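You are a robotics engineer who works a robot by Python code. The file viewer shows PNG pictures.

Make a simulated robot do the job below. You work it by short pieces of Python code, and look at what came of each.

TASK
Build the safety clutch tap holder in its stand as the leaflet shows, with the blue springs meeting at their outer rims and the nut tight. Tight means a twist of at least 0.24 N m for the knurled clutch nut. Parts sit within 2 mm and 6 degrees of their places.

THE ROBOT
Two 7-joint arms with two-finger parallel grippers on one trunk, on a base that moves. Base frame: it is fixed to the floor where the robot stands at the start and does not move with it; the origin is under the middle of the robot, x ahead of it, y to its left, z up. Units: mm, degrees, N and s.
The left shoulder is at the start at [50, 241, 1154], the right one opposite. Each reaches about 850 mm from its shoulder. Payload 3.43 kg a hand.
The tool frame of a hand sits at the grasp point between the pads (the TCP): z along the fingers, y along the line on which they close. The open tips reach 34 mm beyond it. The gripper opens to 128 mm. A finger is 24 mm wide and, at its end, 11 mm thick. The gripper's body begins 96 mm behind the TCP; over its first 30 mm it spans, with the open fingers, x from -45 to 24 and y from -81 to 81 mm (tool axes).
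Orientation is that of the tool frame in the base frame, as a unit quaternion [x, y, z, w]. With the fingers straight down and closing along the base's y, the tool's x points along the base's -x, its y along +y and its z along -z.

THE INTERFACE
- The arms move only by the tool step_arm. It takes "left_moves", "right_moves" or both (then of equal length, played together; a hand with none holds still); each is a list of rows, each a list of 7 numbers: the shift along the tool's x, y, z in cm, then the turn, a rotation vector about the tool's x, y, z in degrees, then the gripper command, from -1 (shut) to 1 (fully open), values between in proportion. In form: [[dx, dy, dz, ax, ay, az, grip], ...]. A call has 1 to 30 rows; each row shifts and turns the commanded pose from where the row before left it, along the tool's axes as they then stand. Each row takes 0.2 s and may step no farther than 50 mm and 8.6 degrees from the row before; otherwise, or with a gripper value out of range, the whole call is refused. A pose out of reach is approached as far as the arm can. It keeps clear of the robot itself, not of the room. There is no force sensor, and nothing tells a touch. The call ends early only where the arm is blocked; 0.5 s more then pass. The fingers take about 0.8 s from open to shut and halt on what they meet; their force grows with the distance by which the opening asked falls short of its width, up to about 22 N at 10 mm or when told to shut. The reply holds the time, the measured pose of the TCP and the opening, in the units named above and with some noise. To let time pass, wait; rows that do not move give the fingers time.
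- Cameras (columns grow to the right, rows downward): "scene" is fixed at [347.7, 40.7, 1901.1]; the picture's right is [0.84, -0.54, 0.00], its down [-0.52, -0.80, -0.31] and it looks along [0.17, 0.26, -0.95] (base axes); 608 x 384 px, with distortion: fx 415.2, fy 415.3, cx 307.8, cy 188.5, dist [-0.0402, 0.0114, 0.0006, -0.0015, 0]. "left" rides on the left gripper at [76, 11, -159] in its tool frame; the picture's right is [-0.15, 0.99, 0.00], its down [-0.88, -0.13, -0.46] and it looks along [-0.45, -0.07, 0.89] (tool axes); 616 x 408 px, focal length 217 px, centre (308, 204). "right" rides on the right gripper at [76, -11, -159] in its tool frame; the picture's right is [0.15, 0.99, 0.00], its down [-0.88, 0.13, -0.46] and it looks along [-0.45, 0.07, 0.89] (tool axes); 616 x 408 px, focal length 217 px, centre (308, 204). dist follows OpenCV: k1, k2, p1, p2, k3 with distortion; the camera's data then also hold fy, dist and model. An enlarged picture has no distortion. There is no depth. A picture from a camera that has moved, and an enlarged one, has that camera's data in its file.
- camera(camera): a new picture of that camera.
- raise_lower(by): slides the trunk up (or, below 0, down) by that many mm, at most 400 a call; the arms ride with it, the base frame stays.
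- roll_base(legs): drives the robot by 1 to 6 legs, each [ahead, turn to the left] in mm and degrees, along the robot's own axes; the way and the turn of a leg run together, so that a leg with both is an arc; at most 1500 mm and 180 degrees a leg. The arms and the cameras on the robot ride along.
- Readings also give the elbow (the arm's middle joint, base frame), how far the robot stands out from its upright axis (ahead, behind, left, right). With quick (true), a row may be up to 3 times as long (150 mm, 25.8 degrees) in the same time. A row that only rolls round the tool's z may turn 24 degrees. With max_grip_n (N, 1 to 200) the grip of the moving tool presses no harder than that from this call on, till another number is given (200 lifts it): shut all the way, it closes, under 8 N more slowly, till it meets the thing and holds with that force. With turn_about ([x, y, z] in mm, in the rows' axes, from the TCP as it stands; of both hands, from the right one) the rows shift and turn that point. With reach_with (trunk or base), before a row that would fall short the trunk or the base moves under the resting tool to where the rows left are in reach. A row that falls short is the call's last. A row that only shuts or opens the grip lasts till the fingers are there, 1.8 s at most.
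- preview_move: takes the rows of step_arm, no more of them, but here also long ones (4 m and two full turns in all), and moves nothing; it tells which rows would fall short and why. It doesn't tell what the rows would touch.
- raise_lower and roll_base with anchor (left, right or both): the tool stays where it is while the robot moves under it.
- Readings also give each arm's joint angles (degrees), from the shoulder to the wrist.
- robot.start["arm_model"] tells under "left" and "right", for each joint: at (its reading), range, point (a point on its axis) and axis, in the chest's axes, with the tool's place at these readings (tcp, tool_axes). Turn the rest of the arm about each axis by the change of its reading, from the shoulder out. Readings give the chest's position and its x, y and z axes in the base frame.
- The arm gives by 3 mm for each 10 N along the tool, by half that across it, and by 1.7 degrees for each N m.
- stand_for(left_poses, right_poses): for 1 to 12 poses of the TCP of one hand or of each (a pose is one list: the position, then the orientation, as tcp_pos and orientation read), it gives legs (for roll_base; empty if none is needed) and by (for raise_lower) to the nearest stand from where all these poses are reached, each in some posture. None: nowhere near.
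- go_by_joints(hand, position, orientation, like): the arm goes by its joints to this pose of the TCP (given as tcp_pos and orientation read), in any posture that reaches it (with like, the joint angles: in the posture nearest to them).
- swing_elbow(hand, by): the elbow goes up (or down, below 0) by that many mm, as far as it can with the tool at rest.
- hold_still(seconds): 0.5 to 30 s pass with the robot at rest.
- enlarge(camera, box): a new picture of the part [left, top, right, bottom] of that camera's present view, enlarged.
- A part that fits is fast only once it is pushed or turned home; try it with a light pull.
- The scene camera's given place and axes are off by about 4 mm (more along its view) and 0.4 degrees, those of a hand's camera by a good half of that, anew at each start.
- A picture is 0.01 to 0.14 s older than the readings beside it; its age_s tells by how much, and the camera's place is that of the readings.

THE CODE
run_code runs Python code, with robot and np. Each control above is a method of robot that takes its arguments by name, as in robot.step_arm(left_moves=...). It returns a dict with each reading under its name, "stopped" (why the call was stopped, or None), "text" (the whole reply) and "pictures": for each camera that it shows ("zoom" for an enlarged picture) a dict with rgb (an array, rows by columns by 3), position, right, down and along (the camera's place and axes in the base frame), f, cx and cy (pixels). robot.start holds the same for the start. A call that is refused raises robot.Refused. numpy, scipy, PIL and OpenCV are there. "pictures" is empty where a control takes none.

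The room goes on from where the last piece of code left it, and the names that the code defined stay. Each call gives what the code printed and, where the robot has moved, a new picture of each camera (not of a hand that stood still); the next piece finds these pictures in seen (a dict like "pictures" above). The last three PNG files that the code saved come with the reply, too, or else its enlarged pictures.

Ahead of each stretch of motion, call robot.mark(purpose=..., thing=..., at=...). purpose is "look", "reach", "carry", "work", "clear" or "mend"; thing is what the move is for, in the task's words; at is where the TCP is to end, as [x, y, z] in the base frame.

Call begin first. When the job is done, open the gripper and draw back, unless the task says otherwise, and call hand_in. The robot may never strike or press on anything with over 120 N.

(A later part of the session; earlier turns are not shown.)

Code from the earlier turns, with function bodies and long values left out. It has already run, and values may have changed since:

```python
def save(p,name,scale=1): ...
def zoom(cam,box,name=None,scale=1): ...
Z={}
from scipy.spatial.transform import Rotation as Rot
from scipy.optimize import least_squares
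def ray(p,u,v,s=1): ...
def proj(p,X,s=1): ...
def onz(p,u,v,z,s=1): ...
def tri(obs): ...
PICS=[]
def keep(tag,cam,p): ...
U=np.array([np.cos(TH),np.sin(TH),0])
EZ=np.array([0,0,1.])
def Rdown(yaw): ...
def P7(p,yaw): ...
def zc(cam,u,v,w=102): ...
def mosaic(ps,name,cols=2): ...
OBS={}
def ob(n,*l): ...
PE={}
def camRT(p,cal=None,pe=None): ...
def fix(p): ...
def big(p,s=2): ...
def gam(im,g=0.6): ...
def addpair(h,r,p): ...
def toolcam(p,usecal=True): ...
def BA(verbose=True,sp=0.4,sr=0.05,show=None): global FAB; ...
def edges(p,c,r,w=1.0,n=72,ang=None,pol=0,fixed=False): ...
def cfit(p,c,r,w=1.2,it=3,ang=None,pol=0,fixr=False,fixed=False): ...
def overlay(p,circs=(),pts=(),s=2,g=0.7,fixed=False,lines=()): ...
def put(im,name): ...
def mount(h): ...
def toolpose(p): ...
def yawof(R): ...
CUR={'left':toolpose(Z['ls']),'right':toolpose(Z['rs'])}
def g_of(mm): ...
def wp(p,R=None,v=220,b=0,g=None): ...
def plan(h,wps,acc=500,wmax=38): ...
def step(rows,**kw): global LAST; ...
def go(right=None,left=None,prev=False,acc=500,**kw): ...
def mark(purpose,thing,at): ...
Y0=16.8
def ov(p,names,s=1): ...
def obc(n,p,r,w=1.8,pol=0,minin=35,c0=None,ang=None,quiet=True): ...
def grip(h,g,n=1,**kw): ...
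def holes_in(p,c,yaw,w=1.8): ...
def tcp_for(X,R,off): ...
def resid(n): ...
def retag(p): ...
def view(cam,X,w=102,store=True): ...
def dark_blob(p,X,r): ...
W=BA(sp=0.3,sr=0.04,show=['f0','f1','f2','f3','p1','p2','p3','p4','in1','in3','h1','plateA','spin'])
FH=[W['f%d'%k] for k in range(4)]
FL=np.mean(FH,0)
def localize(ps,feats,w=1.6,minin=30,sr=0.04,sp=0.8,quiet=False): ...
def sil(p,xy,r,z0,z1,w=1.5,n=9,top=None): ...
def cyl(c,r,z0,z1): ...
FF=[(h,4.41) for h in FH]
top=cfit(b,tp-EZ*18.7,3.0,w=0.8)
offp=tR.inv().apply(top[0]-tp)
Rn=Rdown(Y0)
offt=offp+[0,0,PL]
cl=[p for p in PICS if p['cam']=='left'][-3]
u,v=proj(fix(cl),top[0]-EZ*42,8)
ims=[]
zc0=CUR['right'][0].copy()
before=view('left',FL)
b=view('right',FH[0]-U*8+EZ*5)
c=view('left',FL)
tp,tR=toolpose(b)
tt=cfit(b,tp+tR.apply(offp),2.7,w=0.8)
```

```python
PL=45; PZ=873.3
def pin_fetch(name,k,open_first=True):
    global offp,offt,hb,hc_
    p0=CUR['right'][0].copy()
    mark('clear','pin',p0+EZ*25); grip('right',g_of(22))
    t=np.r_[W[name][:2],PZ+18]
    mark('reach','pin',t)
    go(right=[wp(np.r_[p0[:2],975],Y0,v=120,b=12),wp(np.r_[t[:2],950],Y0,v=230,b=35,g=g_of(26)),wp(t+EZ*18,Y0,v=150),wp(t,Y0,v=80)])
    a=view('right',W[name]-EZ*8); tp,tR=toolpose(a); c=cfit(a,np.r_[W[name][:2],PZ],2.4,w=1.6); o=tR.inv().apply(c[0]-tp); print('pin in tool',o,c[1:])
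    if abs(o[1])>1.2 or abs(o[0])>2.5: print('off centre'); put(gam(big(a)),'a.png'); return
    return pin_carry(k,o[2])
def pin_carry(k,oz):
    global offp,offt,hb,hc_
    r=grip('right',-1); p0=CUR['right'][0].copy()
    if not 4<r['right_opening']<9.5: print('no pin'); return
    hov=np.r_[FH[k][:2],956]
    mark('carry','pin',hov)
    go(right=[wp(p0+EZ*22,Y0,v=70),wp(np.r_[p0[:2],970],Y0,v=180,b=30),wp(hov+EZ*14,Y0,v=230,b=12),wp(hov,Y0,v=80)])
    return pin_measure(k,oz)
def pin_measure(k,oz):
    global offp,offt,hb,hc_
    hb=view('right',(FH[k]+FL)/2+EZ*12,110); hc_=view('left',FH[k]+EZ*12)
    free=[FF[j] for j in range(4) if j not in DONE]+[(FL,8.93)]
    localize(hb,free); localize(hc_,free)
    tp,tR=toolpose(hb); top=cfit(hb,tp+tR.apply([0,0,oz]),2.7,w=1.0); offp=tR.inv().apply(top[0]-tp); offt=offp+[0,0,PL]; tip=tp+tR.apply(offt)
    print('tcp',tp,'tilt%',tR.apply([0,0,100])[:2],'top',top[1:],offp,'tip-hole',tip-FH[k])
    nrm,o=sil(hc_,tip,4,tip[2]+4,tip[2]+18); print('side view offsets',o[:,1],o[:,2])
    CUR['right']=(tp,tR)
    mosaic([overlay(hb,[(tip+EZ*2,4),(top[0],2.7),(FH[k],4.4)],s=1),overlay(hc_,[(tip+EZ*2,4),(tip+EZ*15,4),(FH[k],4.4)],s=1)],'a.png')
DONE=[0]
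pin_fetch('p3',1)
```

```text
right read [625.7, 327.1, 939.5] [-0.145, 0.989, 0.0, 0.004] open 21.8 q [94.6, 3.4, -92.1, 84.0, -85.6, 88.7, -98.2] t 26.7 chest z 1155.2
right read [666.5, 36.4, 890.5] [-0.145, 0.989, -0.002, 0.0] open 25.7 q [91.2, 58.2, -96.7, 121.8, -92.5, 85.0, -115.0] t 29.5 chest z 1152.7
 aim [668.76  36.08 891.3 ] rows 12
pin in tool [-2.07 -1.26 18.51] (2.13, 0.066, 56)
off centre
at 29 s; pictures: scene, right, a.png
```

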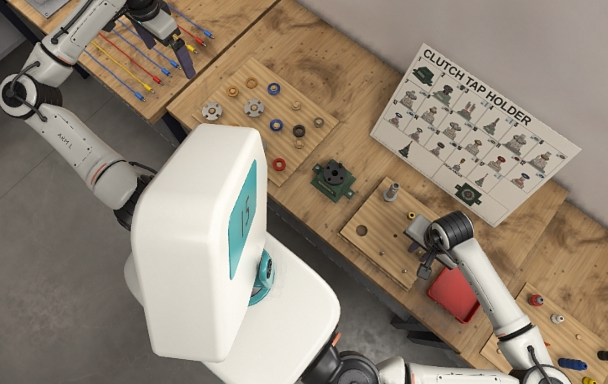

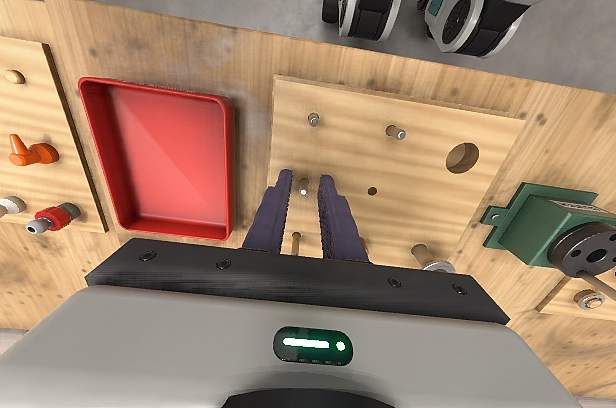

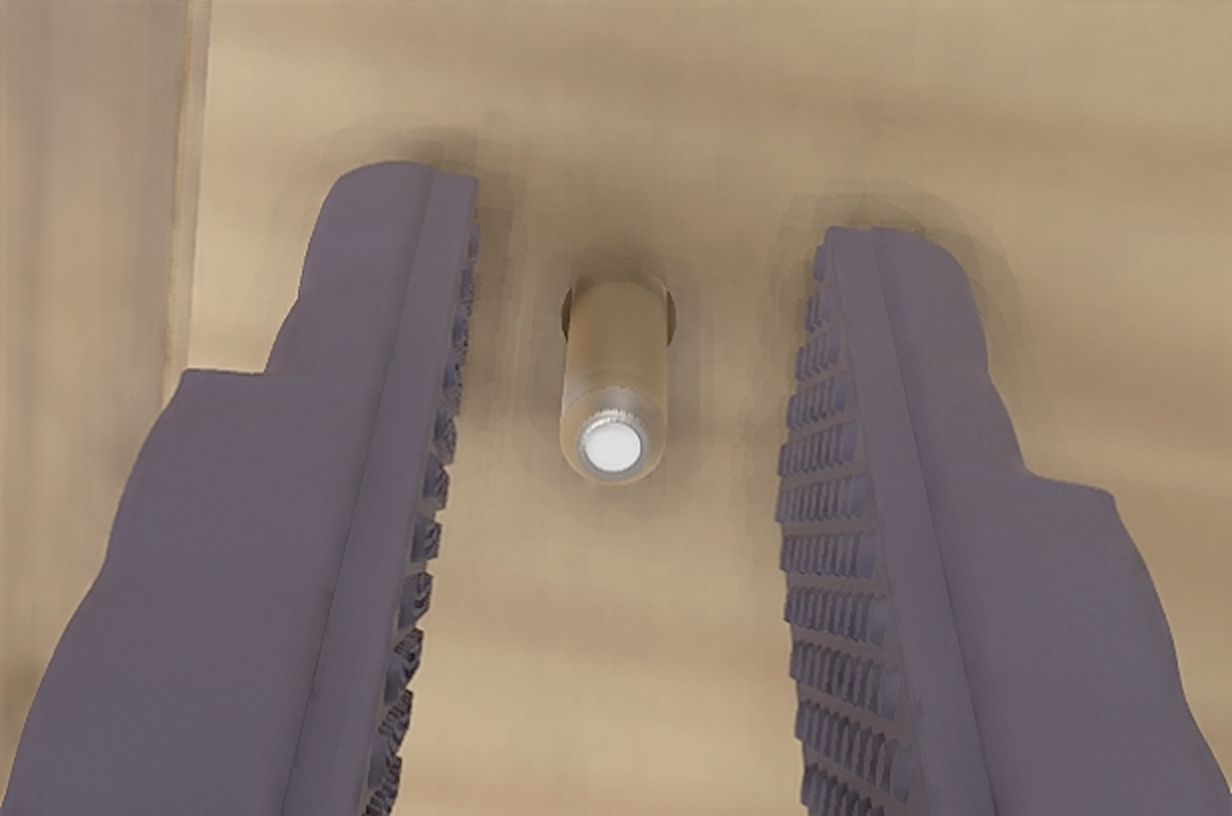

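```python
def errof(h,p):
    tp,tR=toolpose(p); return tp-CUR[h][0]
def centre_close(h,o,gmid,**kw):
    """shift by o (tool x,y in mm) while the fingers start to close, then shut"""
    p,R=CUR[h]; r=step({h:[[o[0]/10,o[1]/10,0,0,0,0,g_of(gmid)],[0,0,0,0,0,0,g_of(gmid)],[0,0,0,0,0,0,-1.0]]},**kw); CUR[h]=(p+R.apply([o[0],o[1],0]),R); return r
CUR['right']=(CUR['right'][0]+np.array([-1.2,0.2,0.6]),CUR['right'][1])
def pin_carry(k,o):
    mark('reach','pin',CUR['right'][0])
    r=centre_close('right',o,16) if np.hypot(*o[:2])>0.7 else grip('right',-1)
    p0=CUR['right'][0].copy()
    if not 4<r['right_opening']<9.5: print('no pin'); return
    hov=np.r_[FH[k][:2],955]
    mark('carry','pin',hov)
    go(right=[wp(p0+EZ*22,Y0,v=70),wp(np.r_[p0[:2],970],Y0,v=180,b=30),wp(hov+EZ*14,Y0,v=230,b=12),wp(hov,Y0,v=80)])
    return pin_measure(k,o[2])
def pin_measure(k,oz):
    global offp,offt,hb,hc_,TIP
    hb=view('right',(FH[k]+FL)/2+EZ*12,110); hc_=view('left',FH[k]+EZ*12)
    free=[FF[j] for j in range(4) if j not in DONE]+[(FL,8.93)]
    localize(hb,free,w=2); localize(hc_,free)
    tp,tR=toolpose(hb); top=cfit(hb,tp+tR.apply([0,0,oz]),2.7,w=1.0); offp=tR.inv().apply(top[0]-tp); offt=offp+[0,0,PL]; TIP=tip=tp+tR.apply(offt)
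    print('tcp',tp,'err',tp-CUR['right'][0],'tilt%',tR.apply([0,0,100])[:2],'top',top[1:],offp,'tip-hole',tip-FH[k])
    nrm,o=sil(hc_,tip,4,tip[2]+4,tip[2]+18); print('side view offsets',o[:,1],o[:,2])
    mosaic([overlay(hb,[(tip+EZ*2,4),(top[0],2.7),(FH[k],4.4)],s=1),overlay(hc_,[(tip+EZ*2,4),(tip+EZ*15,4),(FH[k],4.4)],s=1)],'a.png')
pin_carry(1,np.array([-2.07,-1.26,18.5]))
```

```text
right read [670.5, 36.2, 891.4] [-0.146, 0.989, -0.001, 0.001] open 6.8 q [91.2, 58.1, -96.7, 121.3, -92.4, 85.0, -115.5] t 30.4 chest z 1152.7
right read [596.0, 339.7, 953.4] [-0.145, 0.989, -0.002, 0.0] open 6.8 q [96.5, 0.1, -91.4, 84.6, -83.4, 89.4, -94.4] t 33.2 chest z 1157.4
 aim [598.8  341.02 955.  ] rows 12
localized r_526.9_307.2_1113.3 3 circles [-0.   -0.01 -0.02  0.97 -0.41 -0.01] rms px 0.13
localized l_319.9_737.0_1214.5 4 circles [-0.01  0.   -0.01  0.02 -0.42  0.24] rms px 0.22
tcp [596.79 339.49 954.36] err [-2.01 -1.52 -0.64] tilt% [-0.09 -0.35] top (2.71, 0.03, 49) [-0.13 -0.01 18.5 ] tip-hole [-1.94 -1.72  4.86]
side view offsets [-0.35 -0.3  -0.35 -0.35 -0.35 -0.3  -0.3  -0.3  -0.25] [-0.4  -0.45 -0.45 -0.4  -0.45 -0.4  -0.35 -0.45 -0.45]
at 33 s; pictures: scene, right, a.png
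```

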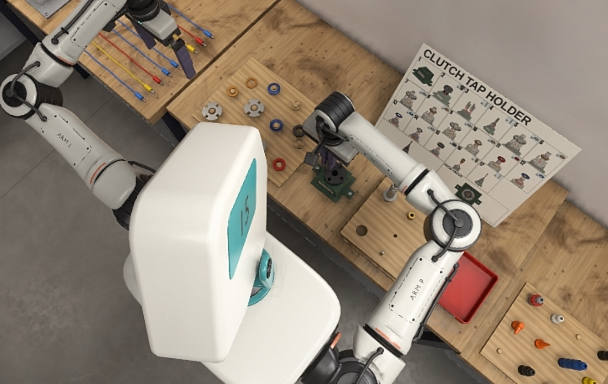

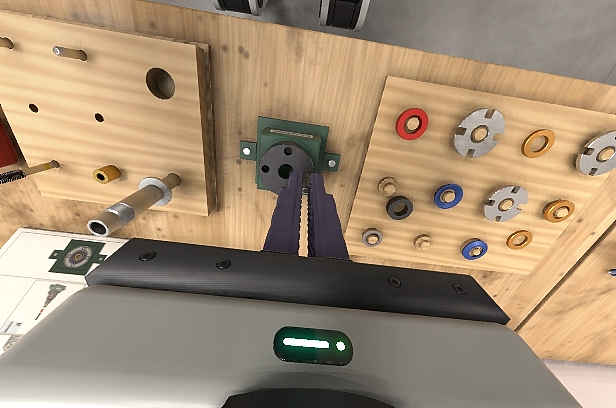

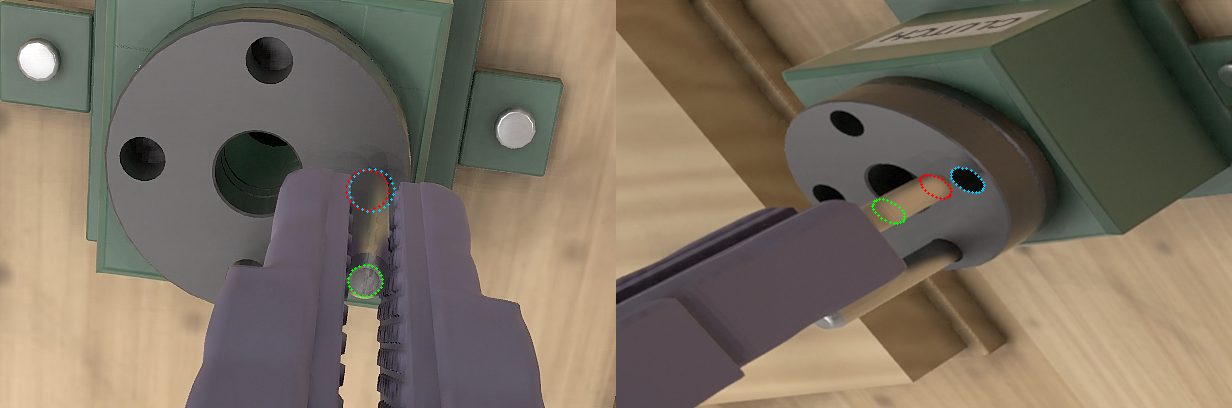

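```python
def pin_insert(k,extra=(0,0,0)):
    p,R=CUR['right']; d=FH[k]-TIP+np.array(extra); q=p+d   # q: tip at the hole's mouth
    mark('carry','pin',q-EZ*10)
    go(right=[wp(q+EZ*2.5,R,v=12,b=1),wp(q-EZ*3,R,v=12),wp(q-EZ*14,R,v=18)])
    b=view('right',(FH[k]+FL)/2+EZ*8,110); c=view('left',FH[k]+EZ*10)
    free=[FF[j] for j in range(4) if j not in DONE+[k]]+[(FL,8.93)]
    localize(b,free,w=2); tp,tR=toolpose(b); tt=cfit(b,tp+tR.apply(offp),2.7,w=0.8)
    print('tip-hole',tp+tR.apply(offt)-FH[k],'slip',tR.inv().apply(tt[0]-tp)-offp)
    mosaic([gam(b['rgb']),gam(c['rgb'])],'b.png')
    ok=(tp+tR.apply(offt))[2]<FH[k][2]-8.7 and np.abs(tR.inv().apply(tt[0]-tp)-offp).max()<0.5
    if ok: DONE.append(k)
    return ok
CUR['right']=(CUR['right'][0]+np.array([-1.3,-0.7,0]),CUR['right'][1])
print(pin_insert(1,(0.15,0.12,0)))
```

```text
right read [600.7, 343.4, 938.0] [-0.146, 0.989, -0.002, -0.002] open 6.8 q [94.9, -0.4, -92.6, 83.2, -84.5, 88.2, -95.4] t 34.8 chest z 1156.5
 aim [599.59 342.15 936.14] rows 7
localized r_531.7_309.6_1097.1 3 circles [-0.01 -0.01  0.08  0.11 -0.34  0.33] rms px 0.52
tip-hole [  1.08   0.85 -11.27] slip [-0.   -0.01 -0.  ]
True
at 35 s; pictures: scene, right, b.png
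```

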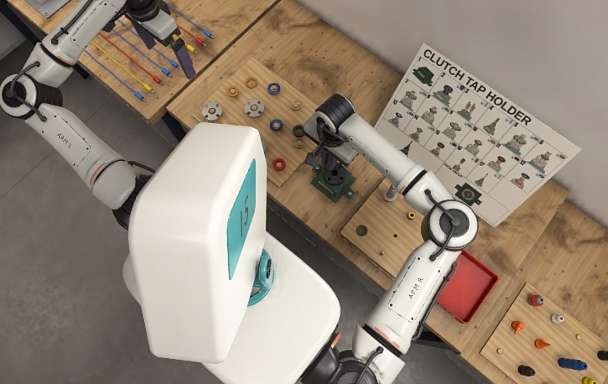

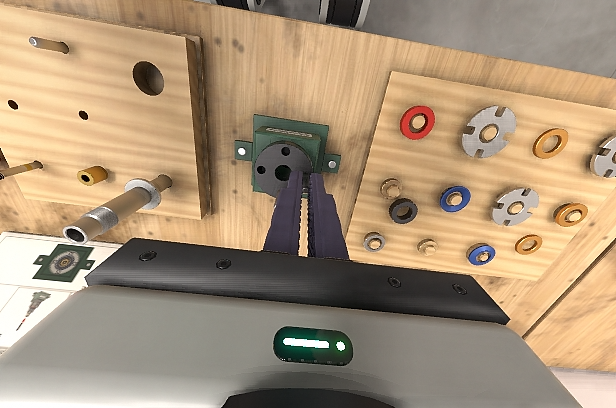

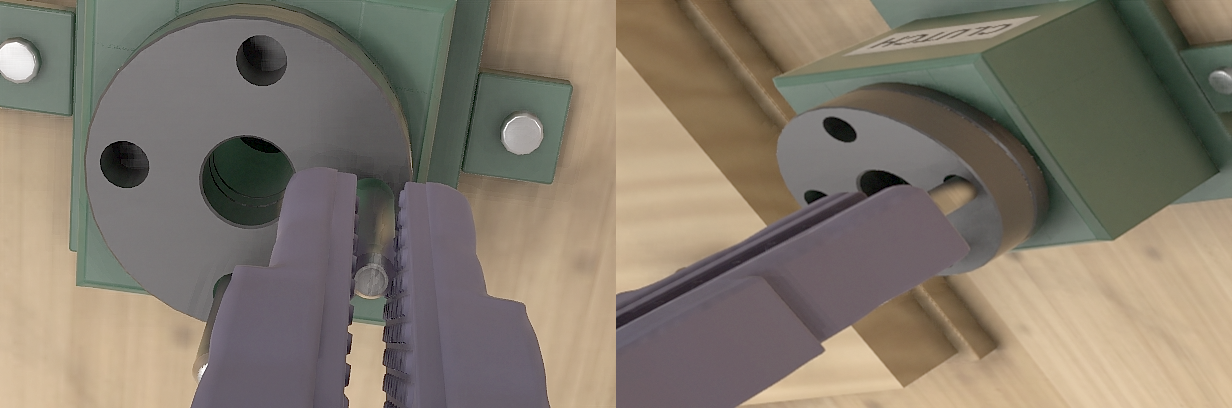

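```python
def pin_fetch(name,k):
    p0=CUR['right'][0].copy()
    mark('clear','pin',p0+EZ*25)
    go(right=[wp(p0+EZ*2.5,Y0,v=12,g=g_of(20))]); 
    t=np.r_[W[name][:2],PZ+18]
    mark('reach','pin',t)
    go(right=[wp(np.r_[p0[:2],978],Y0,v=100,b=12),wp(np.r_[t[:2],950],Y0,v=230,b=35,g=g_of(26)),wp(t+EZ*18,Y0,v=150),wp(t,Y0,v=60)])
    a=view('right',W[name]-EZ*8); tp,tR=toolpose(a); c=cfit(a,np.r_[W[name][:2],PZ],2.4,w=1.6); o=tR.inv().apply(c[0]-tp); print('pin in tool',o,c[1:])
    if abs(o[1])>3 or abs(o[0])>4 or c[3]<35: print('off centre'); put(gam(big(a)),'a.png'); return
    return pin_carry(k,o)
def pin_fetch(name,k):
    p0=CUR['right'][0].copy()
    mark('clear','pin',p0+EZ*25)
    step({'right':[[0,0,-0.25,0,0,0,-1.0],[0,0,0,0,0,0,g_of(20)]]}); CUR['right']=(p0+EZ*2.5,CUR['right'][1])
    t=np.r_[W[name][:2],PZ+18]
    mark('reach','pin',t)
    go(right=[wp(np.r_[p0[:2],978],Y0,v=100,b=12),wp(np.r_[t[:2],950],Y0,v=230,b=35,g=g_of(26)),wp(t+EZ*18,Y0,v=150),wp(t,Y0,v=60)])
    a=view('right',W[name]-EZ*8); tp,tR=toolpose(a); c=cfit(a,np.r_[W[name][:2],PZ],2.4,w=1.6); o=tR.inv().apply(c[0]-tp); print('pin in tool',o,c[1:])
    put(gam(view('left',FL+EZ*15)['rgb']),'b.png')
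    if abs(o[1])>3 or abs(o[0])>4 or c[3]<35: print('off centre'); put(gam(big(a)),'a.png'); return
    return pin_carry(k,o)
pin_fetch('p4',3)
```

```text
right read [600.7, 343.9, 936.7] [-0.147, 0.989, -0.001, 0.003] open 19.8 q [95.1, -0.5, -92.7, 83.7, -85.1, 88.0, -94.8] t 35.9 chest z 1156.9
right read [613.3, 18.6, 889.8] [-0.146, 0.989, -0.002, 0.003] open 25.7 q [90.6, 63.6, -96.8, 134.3, -94.7, 85.5, -107.9] t 39.9 chest z 1152.4
 aim [611.72  18.81 891.3 ] rows 14
pin in tool [ 1.44 -0.07 16.45] (2.0, 0.035, 59)
right read [611.2, 19.3, 890.1] [-0.146, 0.989, -0.002, 0.003] open 6.6 q [90.6, 63.7, -96.8, 134.7, -94.7, 85.5, -107.7] t 40.8 chest z 1152.4
right read [612.8, 299.4, 954.7] [-0.146, 0.989, -0.002, 0.003] open 6.6 q [97.8, 7.7, -91.9, 91.8, -82.8, 89.2, -95.0] t 43.6 chest z 1152.4
 aim [611.72 297.96 955.  ] rows 12
localized r_542.4_267.8_1114.1 2 circles [-0.01 -0.01  0.04  0.6  -0.61 -0.29] rms px 0.43
localized l_319.9_736.9_1214.6 3 circles [-0.01  0.02  0.03 -0.14 -0.61  0.51] rms px 0.38
tcp [613.27 299.99 955.5 ] err [1.55 2.03 0.5 ] tilt% [ 0.81 -0.39] top (2.68, 0.04, 45) [ 0.06 -0.08 16.45] tip-hole [2.02 1.69 8.04]
side view offsets [-1.3  -0.05 -0.45 -0.3  -0.35 -0.45 -0.45 -0.5  -0.6 ] [-0.2  -0.1  -0.05 -0.05 -0.05 -0.05 -0.05 -0.05  0.15]
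at 44 s; pictures: scene, right, b.png, a.png
```

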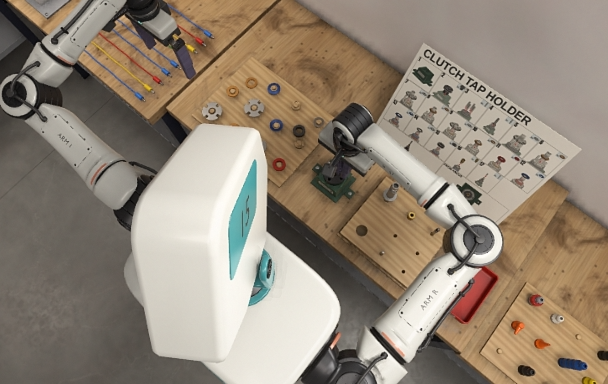

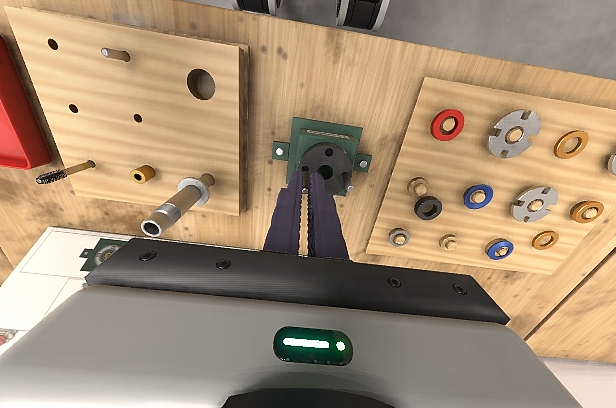

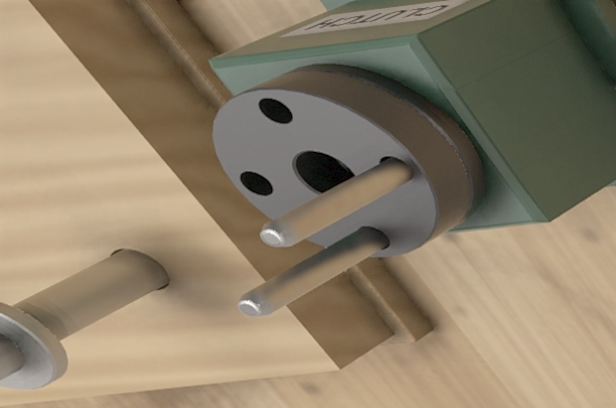

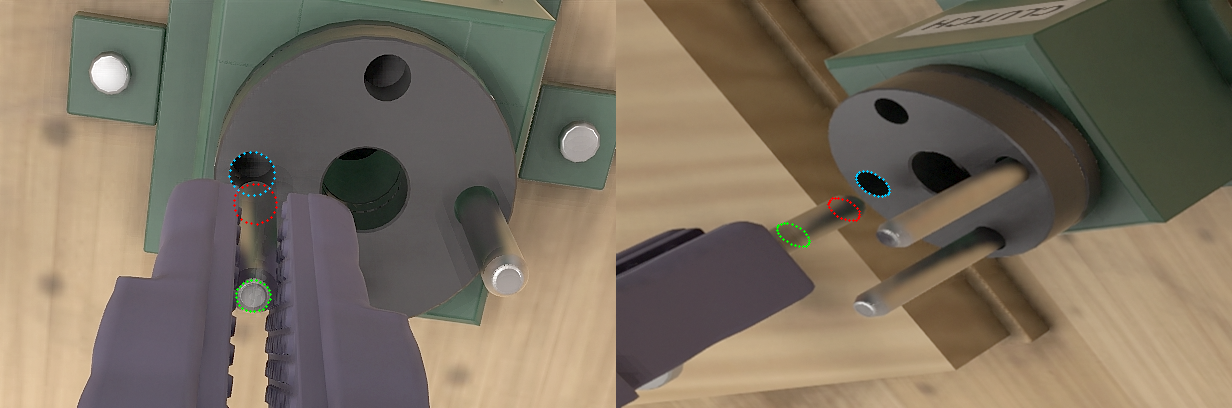

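```python
PEL=np.array([-0.01,0.0,-0.01,0.0,-0.4,0.24])
def update_holes(pl,ks):
    global FH,FL,FF
    PE[pl['tag']]=PEL.copy(); A=[];B=[]
    for k in ks:
        c,r,e,n=cfit(pl,FH[k],4.35,w=1.2)
        if n>50: A.append(FH[k]);B.append(c)
    c,r,e,n=cfit(pl,FL,8.5,w=0.9); print('bore',c-FL,r,n)
    A=np.array(A);B=np.array(B); print('holes moved',B-A)
    f=lambda x:((Rot.from_euler('z',x[2],degrees=True).apply(A-FL)+FL+[x[0],x[1],0])-B)[:,:2].ravel()
    x=least_squares(f,[0,0,0]).x; print('shift, turn',x)
    FH=[Rot.from_euler('z',x[2],degrees=True).apply(h-FL)+FL+[x[0],x[1],0] for h in FH]; FL=np.mean(FH,0); FF=[(h,4.41) for h in FH]
update_holes(hc_,[2,3])
pin_measure(3,17.0)
p,R=CUR['right']; q=p+FH[3]-TIP+EZ*2.5
mark('carry','pin',q); go(right=[wp(q,R,v=15)])
pin_measure(3,17.0)
```

```text
bore [-0.5   0.76  0.  ] 8.3 41
holes moved [[-0.21  0.46  0.  ]
 [-0.24  0.15  0.  ]]
shift, turn [-0.1   0.24 -0.52]
localized r_542.4_267.8_1114.1 3 circles [ 0.01 -0.01  0.    0.06 -0.53  1.27] rms px 0.75
localized l_319.9_736.9_1214.6 3 circles [-0.01  0.   -0.01  0.   -0.5   0.18] rms px 0.19
tcp [612.73 300.09 957.06] err [1.   2.13 2.06] tilt% [ 0.8  -0.36] top (2.69, 0.04, 50) [-0.18 -0.06 17.  ] tip-hole [1.99 1.73 9.05]
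side view offsets [ 0.1   0.15 -0.15 -0.25 -0.25 -0.4  -0.3  -0.45 -0.45] [-0.15  0.05  0.05  0.1   0.1   0.1   0.1   0.15 -1.25]
right read [611.5, 298.1, 948.5] [-0.147, 0.989, -0.002, 0.003] open 6.6 q [97.2, 8.1, -92.4, 92.7, -83.3, 88.6, -94.5] t 44.4 chest z 1152.4
 aim [609.74 296.23 948.45] rows 3
localized r_542.2_264.3_1106.8 3 circles [ 0.02  0.    0.01 -1.32  0.17  1.86] rms px 0.75
localized l_319.8_737.0_1214.5 2 circles [-0.01  0.   -0.01 -0.03 -0.36  0.29] rms px 0.17
tcp [610.95 297.52 950.31] err [1.21 1.29 1.85] tilt% [ 0.68 -0.23] top (2.79, 0.138, 42) [-0.45 -0.13 17.  ] tip-hole [ 0.41 -0.75  2.3 ]
side view offsets [-0.3 -1.3 -1.3 -1.3  0.  -0.3 -0.3 -0.4 -0.5] [-0.25 -0.25 -0.25 -0.25 -0.15 -0.1  -0.1  -0.15 -1.35]
at 44 s; pictures: scene, right, a.png
```

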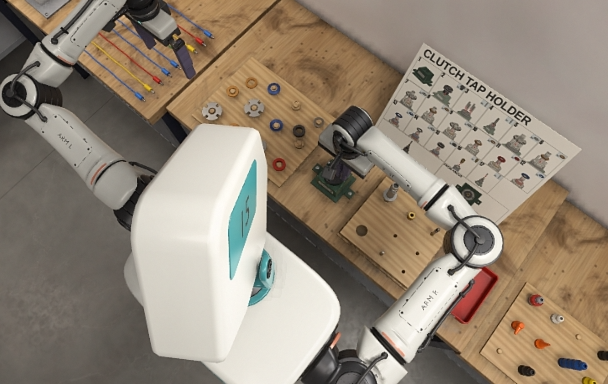

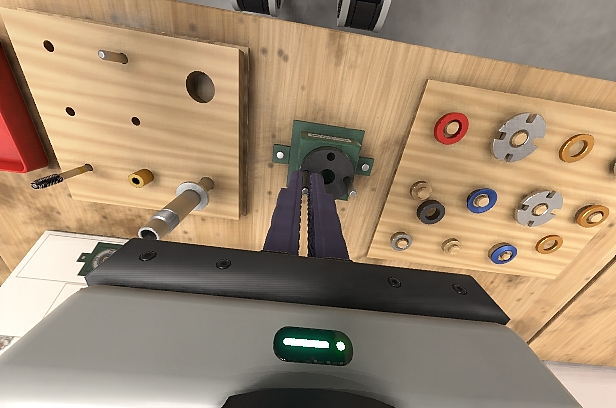

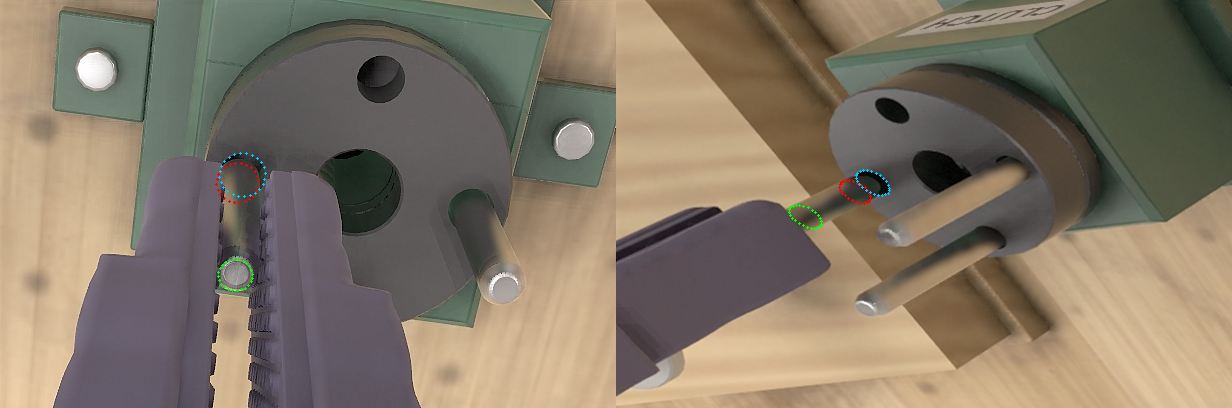

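```python
def pin_insert(k,extra=(0,0,0),gain=0.8):
    p,R=CUR['right']; d=FH[k]-TIP+np.array(extra); q=p+d*[gain,gain,1]
    mark('carry','pin',q-EZ*10)
    go(right=[wp(q+EZ*min(2.5,-d[2]*0.4),R,v=10,b=1),wp(q-EZ*3,R,v=12),wp(q-EZ*13.5,R,v=18)])
    b=view('right',(FH[k]+FL)/2+EZ*8,110); c=view('left',FH[k]+EZ*10)
    free=[FF[j] for j in range(4) if j not in DONE+[k]]+[(FL,8.93)]
    localize(b,free,w=2); tp,tR=toolpose(b); tt=cfit(b,tp+tR.apply(offp),2.7,w=0.8)
    print('tip-hole',tp+tR.apply(offt)-FH[k],'slip',tR.inv().apply(tt[0]-tp)-offp)
    mosaic([gam(b['rgb']),gam(c['rgb'])],'c.png')
    ok=(tp+tR.apply(offt))[2]<FH[k][2]-8.5 and np.abs(tR.inv().apply(tt[0]-tp)-offp).max()<0.6
    if ok: DONE.append(k)
    return ok
ok=pin_insert(3,(0.2,0.15,0)); print(ok)
if ok:
    CUR['right']=(CUR['right'][0]+np.array([0.4,0.5,0]),CUR['right'][1])
    pin_fetch('p1',2)
```

```text
right read [610.5, 299.1, 937.9] [-0.146, 0.989, -0.001, 0.004] open 6.6 q [96.1, 8.1, -93.3, 93.0, -84.6, 87.6, -94.2] t 45.7 chest z 1153.1
 aim [609.56 296.95 932.66] rows 6
localized r_540.3_264.2_1096.1 2 circles [ 0.01  0.    0.02 -0.4   0.67 -0.41] rms px 0.2
tip-hole [  0.15  -0.46 -10.45] slip [-0.03  0.    0.  ]
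True
right read [611.5, 297.8, 933.4] [-0.145, 0.989, 0.0, 0.002] open 19.8 q [95.7, 8.4, -93.3, 93.1, -84.6, 87.2, -94.3] t 46.6 chest z 1152.3
right read [592.6, 86.9, 888.4] [-0.146, 0.989, -0.001, -0.001] open 25.7 q [91.8, 48.1, -98.2, 131.5, -93.7, 84.2, -95.2] t 49.3 chest z 1152.8
 aim [591.31  85.99 891.3 ] rows 11
pin in tool [ 0.59 -0.8  16.62] (2.01, 0.03, 60)
right read [591.9, 87.3, 890.2] [-0.146, 0.989, -0.001, -0.001] open 6.4 q [91.8, 48.3, -98.2, 131.8, -93.7, 84.2, -95.1] t 50.2 chest z 1152.8
right read [584.2, 313.4, 952.2] [-0.146, 0.989, -0.001, 0.0] open 6.4 q [97.6, 4.6, -92.1, 93.0, -82.5, 88.2, -90.6] t 52.8 chest z 1154.7
 aim [583.58 313.43 955.  ] rows 11
localized r_515.4_280.4_1112.6 1 circles [-0.01 -0.   -0.    0.13 -0.49 -0.13] rms px 0.07
localized l_319.9_736.9_1214.6 1 circles [-0.01 -0.   -0.   -0.09 -0.22  0.31] rms px 0.15
tcp [584.71 313.09 953.76] err [ 1.13 -0.34 -1.24] tilt% [ 0.11 -0.13] top (2.85, 0.14, 43) [-0.5  -0.06 16.62] tip-hole [ 1.7  -0.33  6.16]
side view offsets [-0.6  -0.6  -0.65 -0.65 -0.6  -0.6  -0.65 -0.65 -0.7 ] [-0.65 -0.75 -0.65 -0.65 -0.7  -0.7  -0.7  -0.75 -0.45]
at 53 s; pictures: scene, right, c.png, b.png, a.png
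```

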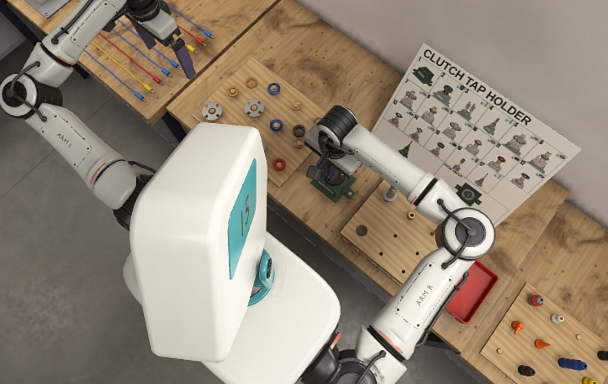

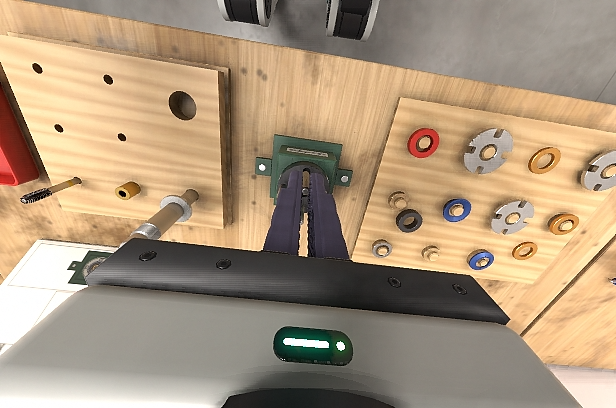

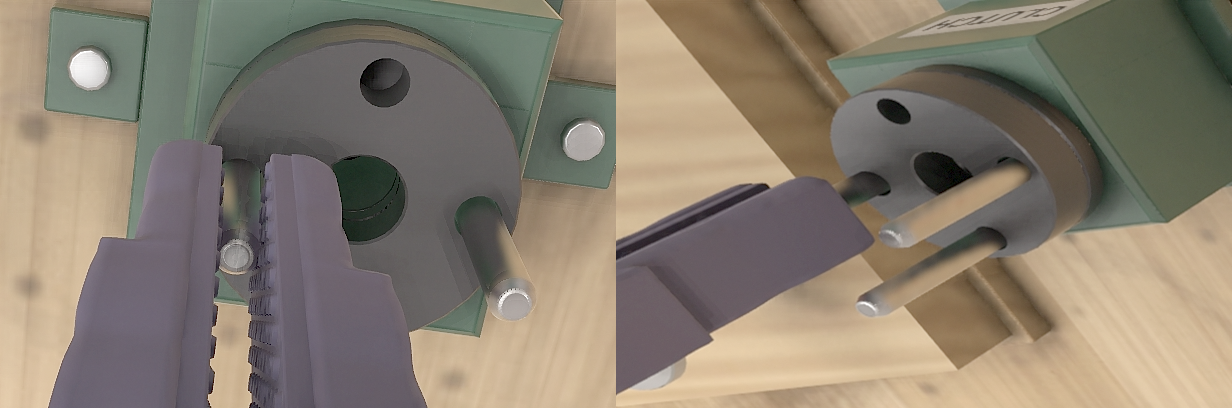

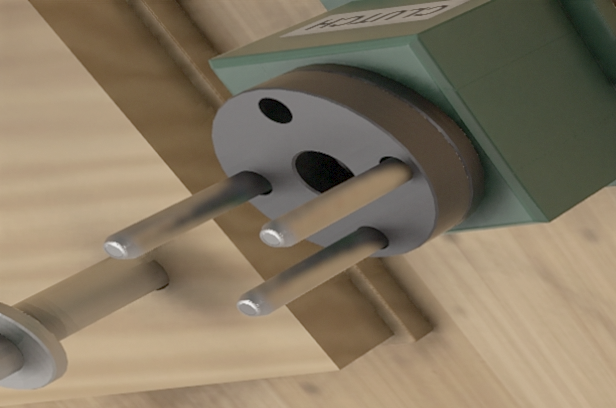

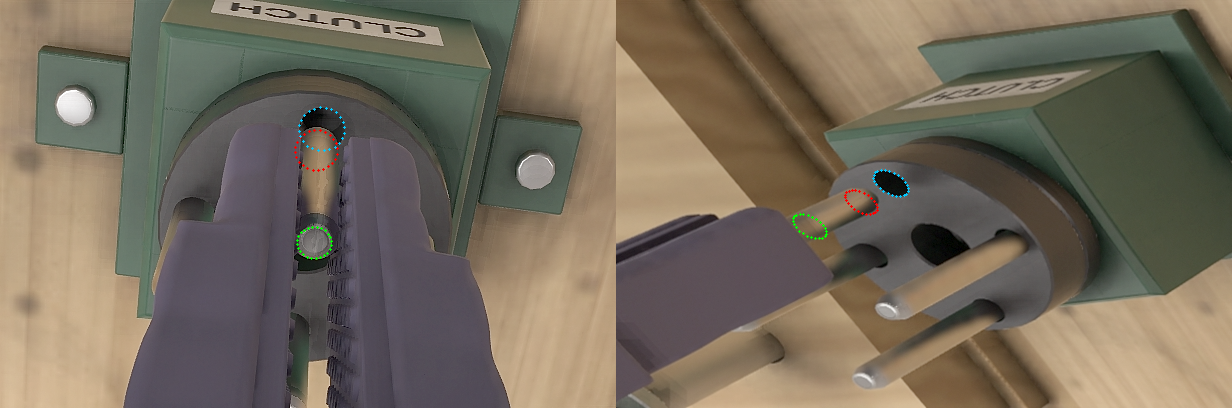

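```python
ok=pin_insert(2,U*0.68,gain=0.9); print(ok)
sp=view('right',W['spin']-EZ*55,150); spl=view('left',W['spin']-EZ*60); sps=view('scene',W['spin']-EZ*50,96)
SP=W['spin']
put(overlay(Z['rsp'],[(SP,9),(SP,6.5),(SP-EZ*15,10.5),(SP-EZ*30,10.5),(SP-EZ*85,19)]),'a.png')
put(overlay(spl,[(SP,9),(SP-EZ*15,10.5),(SP-EZ*30,10.5),(SP-EZ*85,19),(SP-EZ*117,9)]),'b.png')
```

```text
right read [584.1, 314.0, 935.9] [-0.146, 0.989, -0.001, -0.001] open 6.4 q [96.0, 4.4, -93.5, 93.1, -84.2, 86.8, -90.4] t 54.6 chest z 1154.8
 aim [582.64 313.9  935.34] rows 8
localize: nothing found
tip-hole [  1.6    0.07 -10.15] slip [ 0.26  0.05 -0.  ]
True
at 55 s; pictures: scene, right, c.png, a.png, b.png
```

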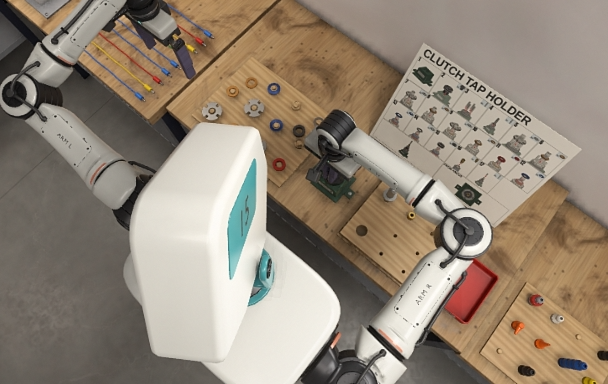

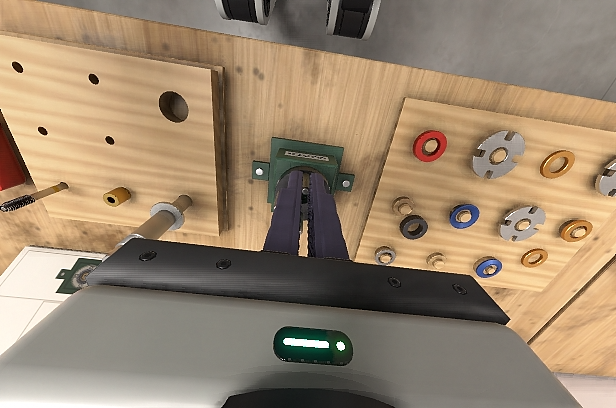

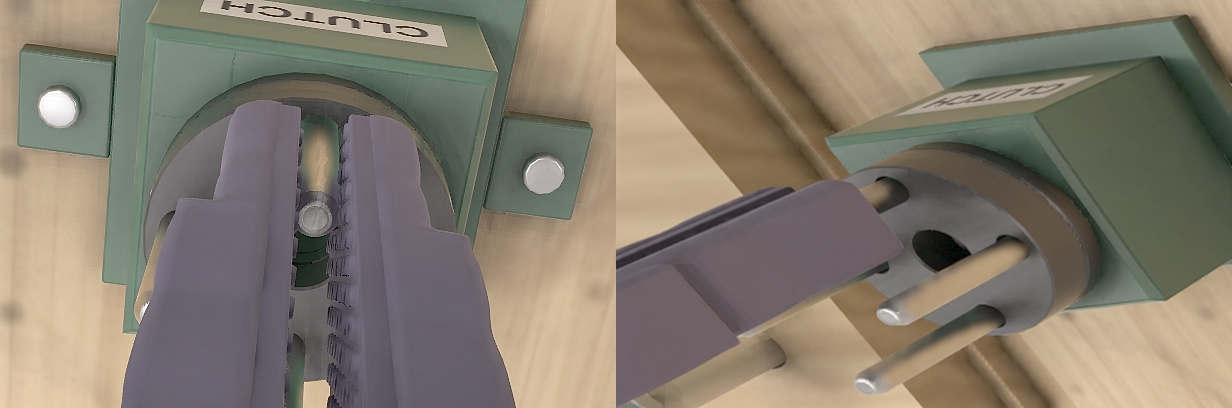

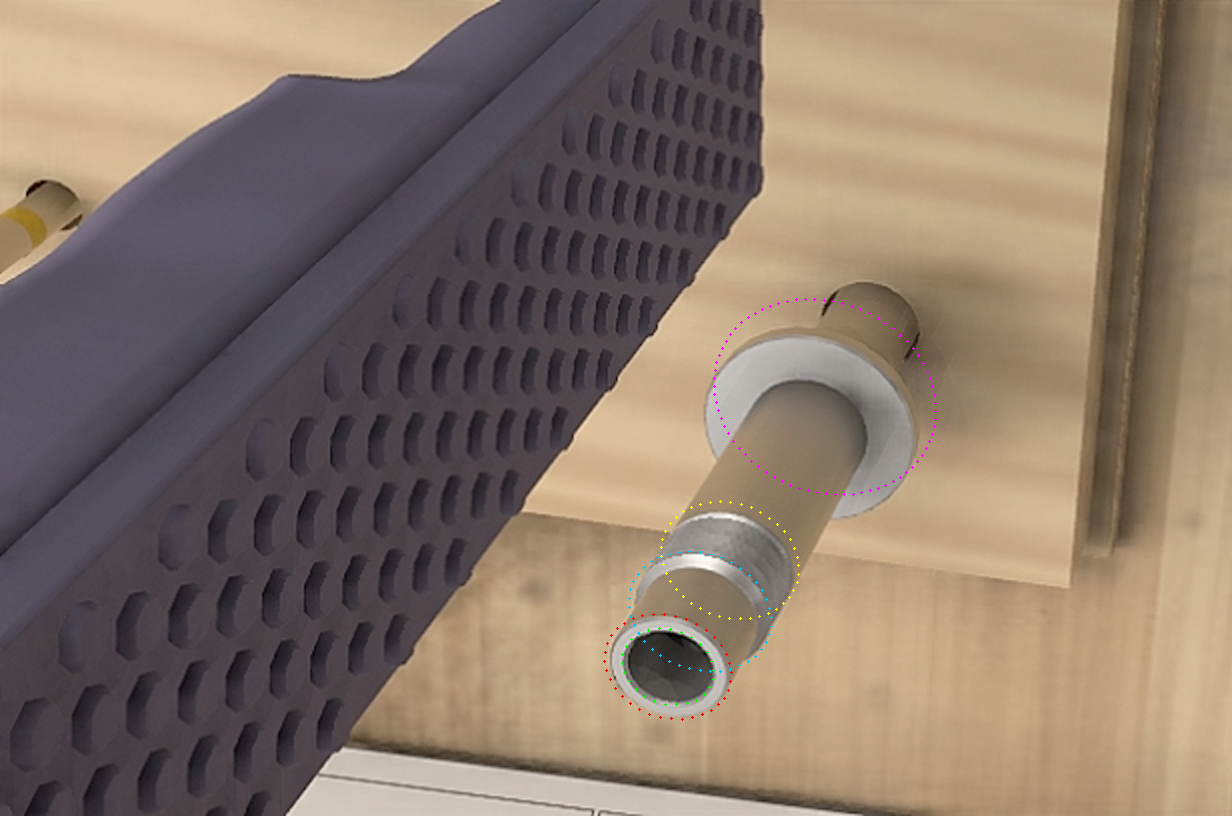

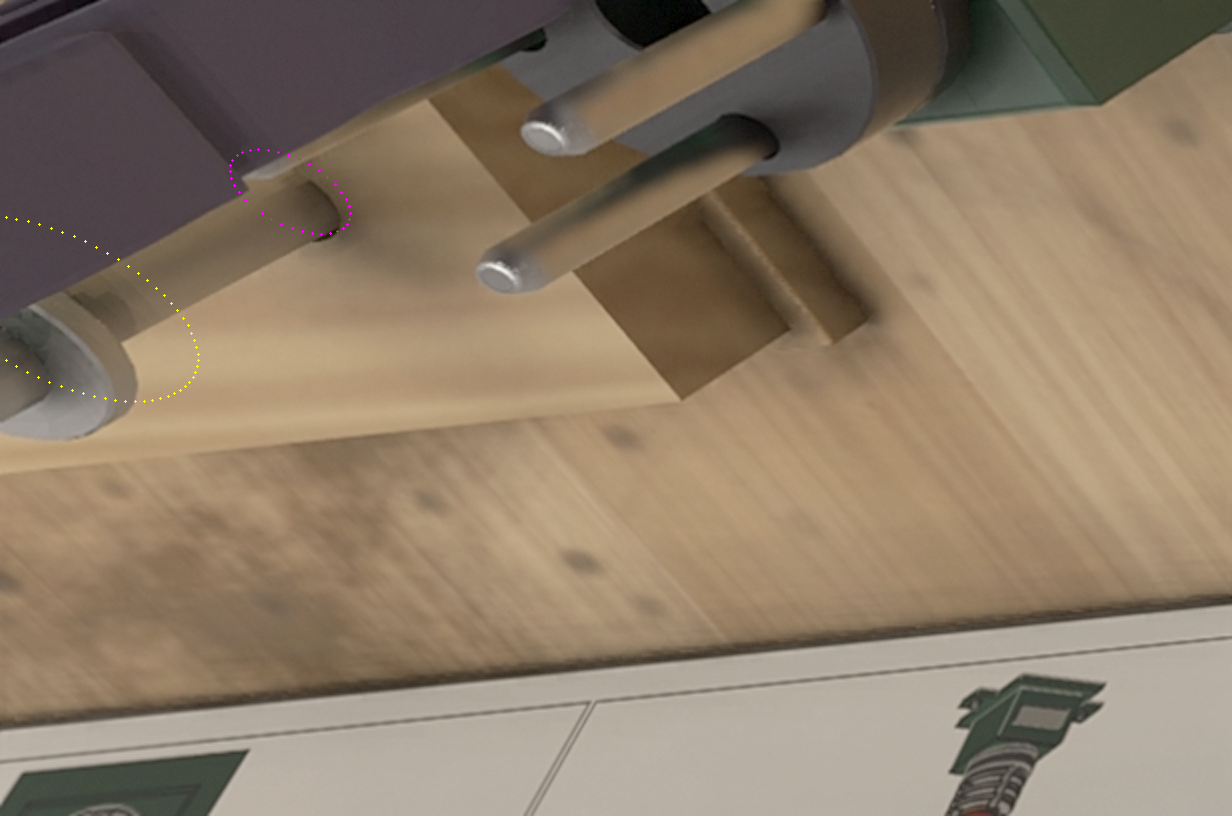

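```python
p0=CUR['right'][0].copy()
mark('clear','pin',p0+EZ*25)
step({'right':[[0,0,-0.15,0,0,0,-1.0],[0,0,0,0,0,0,g_of(18)]]}); CUR['right']=(p0+EZ*1.5,CUR['right'][1])
CUR['right']=(CUR['right'][0]+np.array([0.4,0,-0.8]),CUR['right'][1])
t=np.r_[SP[:2],SP[2]-38+34]
mark('reach','spindle',t)
go(right=[wp(np.r_[p0[:2],1000],Y0,v=120,b=35),wp(np.r_[t[:2],1035],Y0,v=220,b=22,g=g_of(44)),wp(t+EZ*25,Y0,v=130),wp(t,Y0,v=70)])
a=view('right',SP); tp,tR=toolpose(a); c=cfit(a,SP,6.3,w=1.5); o=tR.inv().apply(c[0]-tp); print('spindle top in tool',o,c[1:])
pl=view('left',FL+EZ*18); ps=view('scene',FL+EZ*20,96); pr=view('right',FL+EZ*20,130); Z.update(pin_l=pl,pin_s=ps,pin_r=pr)
mosaic([overlay(a,[(c[0],c[1])],s=1),gam(pl['rgb']),gam(ps['rgb']),gam(pr['rgb'])],'a.png')
```

```text
right read [583.6, 314.3, 934.9] [-0.146, 0.989, -0.001, 0.0] open 17.5 q [96.0, 4.2, -93.6, 93.1, -84.3, 86.7, -90.2] t 55.5 chest z 1154.7
right read [690.0, 193.3, 958.0] [-0.145, 0.989, -0.001, 0.0] open 43.7 q [96.5, 27.8, -91.2, 98.3, -84.1, 91.1, -108.2] t 58.5 chest z 1155.1
 aim [689.5  193.45 958.89] rows 12
spindle top in tool [ 0.61 -1.24 -4.34] (6.55, 0.01, 62)
at 58 s; pictures: scene, right, a.png
```

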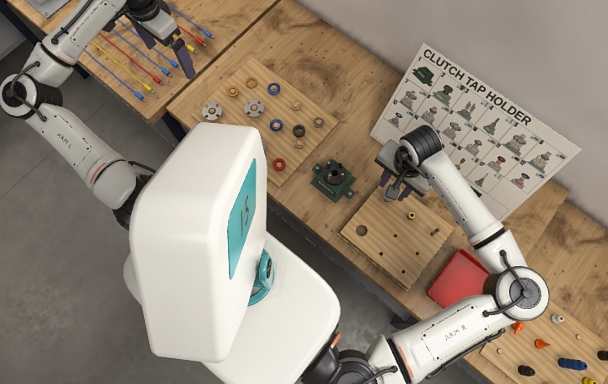

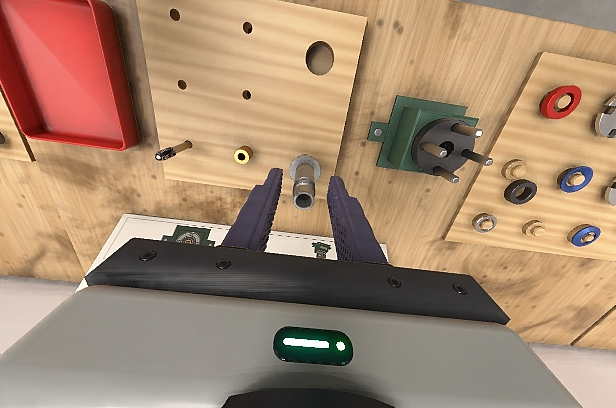

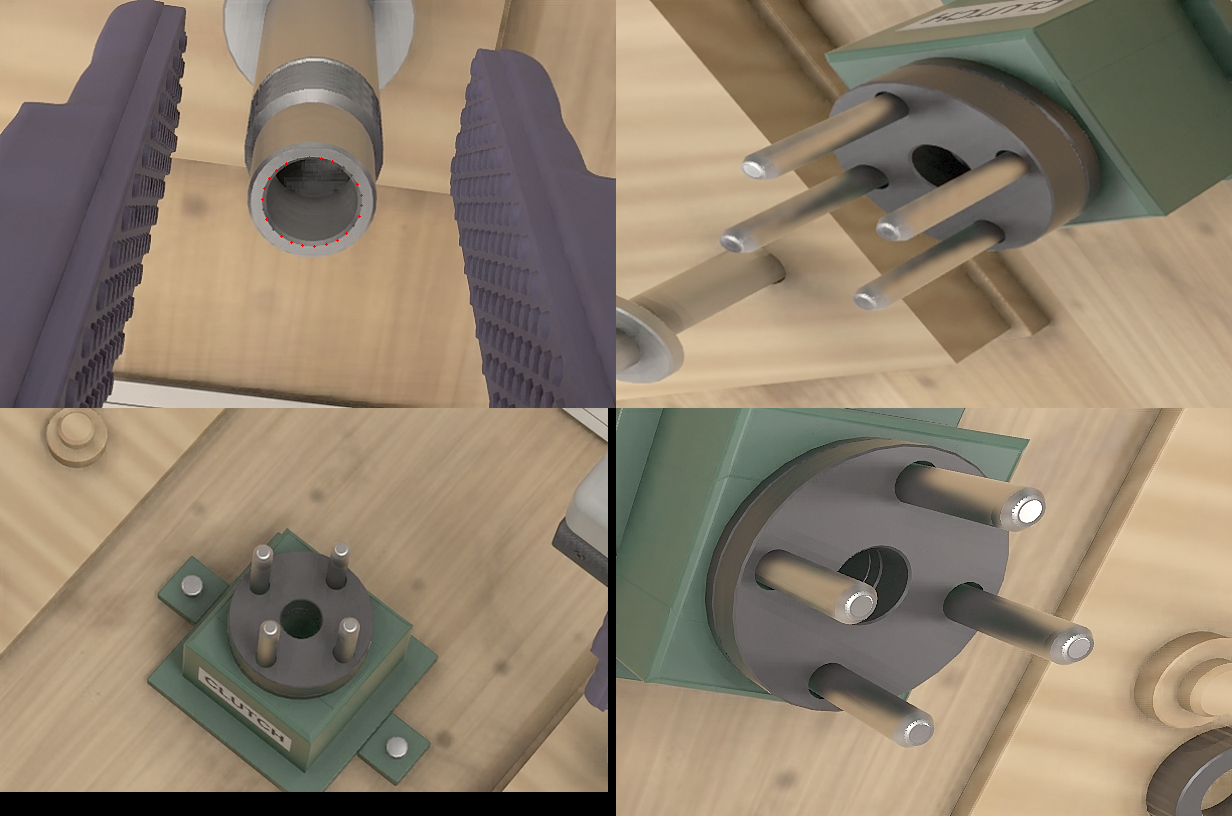

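```python
PE[pl['tag']]=PEL.copy()
for k,(l,s_,r_) in enumerate([((866-616,299),(340,551-408),(916-616,730-408)),((887-616,230),(263,552-408),(1076-616,646-408)),((751-616,169),(270,628-408),(1029-616,511-408)),((731-616,242),(351,625-408),(858-616,605-408))]):
    ob('t%d'%k,(pl,*l,1),(ps,*s_,1),(pr,*r_,1)); W['t%d'%k]=tri([(fix(p),u,v) for p,u,v in OBS['t%d'%k]])[0]
obc('spin',a,6.5); obc('spin',Z['rsp'],6.5); obc('spin',Z['R1'],6.5,w=1)
cl=view('right',[714,122,860]); tpv=view('right',[733,54,880],120); Z.update(col_r=cl,tap_r=tpv)
hb_=view('right',[584,162,846]); Z['hb_']=hb_
W=BA(sp=0.55,sr=0.04,show=['t0','t1','t2','t3','f0','f1','f2','f3','spin'])
for k in range(4): print(k,W['t%d'%k]-FH[k])
mosaic([gam(cl['rgb']),gam(tpv['rgb']),gam(hb_['rgb'])],'a.png')
```

```text
left [-0.05 -0.19  0.22  1.53  2.14  0.43] [0.11 0.07 0.05 0.32 0.47 0.99]
right [ 0.01  0.09  0.23  2.66 -0.62 -0.24] [0.09 0.07 0.05 0.31 0.38 0.99]
scene [-0.09 -0.09  0.08 -3.87 -2.1   5.8 ] [0.12 0.13 0.06 2.55 2.25 1.54]
l_266.8_536.9_1213.1 [ 0.01  0.   -0.   -0.08  0.18  0.06]
l_319.5_736.7_1214.6 [ 0.01 -0.01  0.02  0.08 -0.24 -0.35]
l_319.8_737.0_1214.5 [-0.02  0.01 -0.   -0.04 -0.2   0.16]
l_320.0_737.1_1214.5 [-0.03 -0.01 -0.01 -0.05 -0.32  0.37]
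r_228.4_8.3_1280.8 [ 0.    0.    0.05 -0.4   0.31 -0.28]
r_445.6_222.0_1281.3 [-0.   -0.02 -0.01  0.81  0.25  0.78]
r_513.8_130.5_1053.8 [-0.01 -0.   -0.01  0.06 -0.86  0.07]
r_516.7_129.4_1098.8 [-0.01  0.01 -0.01 -0.21 -0.49 -0.34]
r_531.6_345.9_1108.1 [ 0.01  0.01  0.03 -0.15  0.5  -0.47]
r_536.5_285.9_1067.1 [ 0.01  0.01  0.   -0.4   0.96 -0.01]
r_580.9_70.2_1051.5 [-0.   -0.   -0.04  0.21  0.1  -0.43]
r_619.6_162.4_1117.2 [ 0.01 -0.   -0.01  0.3  -0.18  0.65]
finger [11.57 64.61 33.99]
spin [689.42 193.85 962.97] uv [716.03 -13.69] [0.62 0.32 1.21] res 0.9
f0 [627.07 326.48 885.07] uv [694.67 131.3 ] [0.45 0.35 1.03] res 0.4
f1 [599.02 341.54 885.09] uv [672.17 153.83] [0.44 0.36 1.03] res 0.5
f2 [583.94 313.49 885.05] uv [649.62 131.33] [0.43 0.35 1.03] res 0.4
f3 [612.   298.44 885.03] uv [672.13 108.81] [0.44 0.34 1.03] res 0.5
t0 [625.88 326.34 919.06] uv [693.49 131.51] [0.44 0.37 1.02] res 0.9
t1 [598.95 342.1  919.65] uv [672.26 154.38] [0.43 0.38 1.01] res 2.5
t2 [583.53 314.12 919.95] uv [649.42 132.06] [0.43 0.37 1.01] res 1.0
t3 [610.74 297.68 919.49] uv [670.71 108.45] [0.44 0.37 1.03] res 2.0
0 [-0.86  0.34 33.03]
1 [ 0.05  0.79 33.65]
2 [-0.05  0.69 33.98]
3 [-0.68 -0.46 33.48]
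at 58 s; pictures: a.png
```

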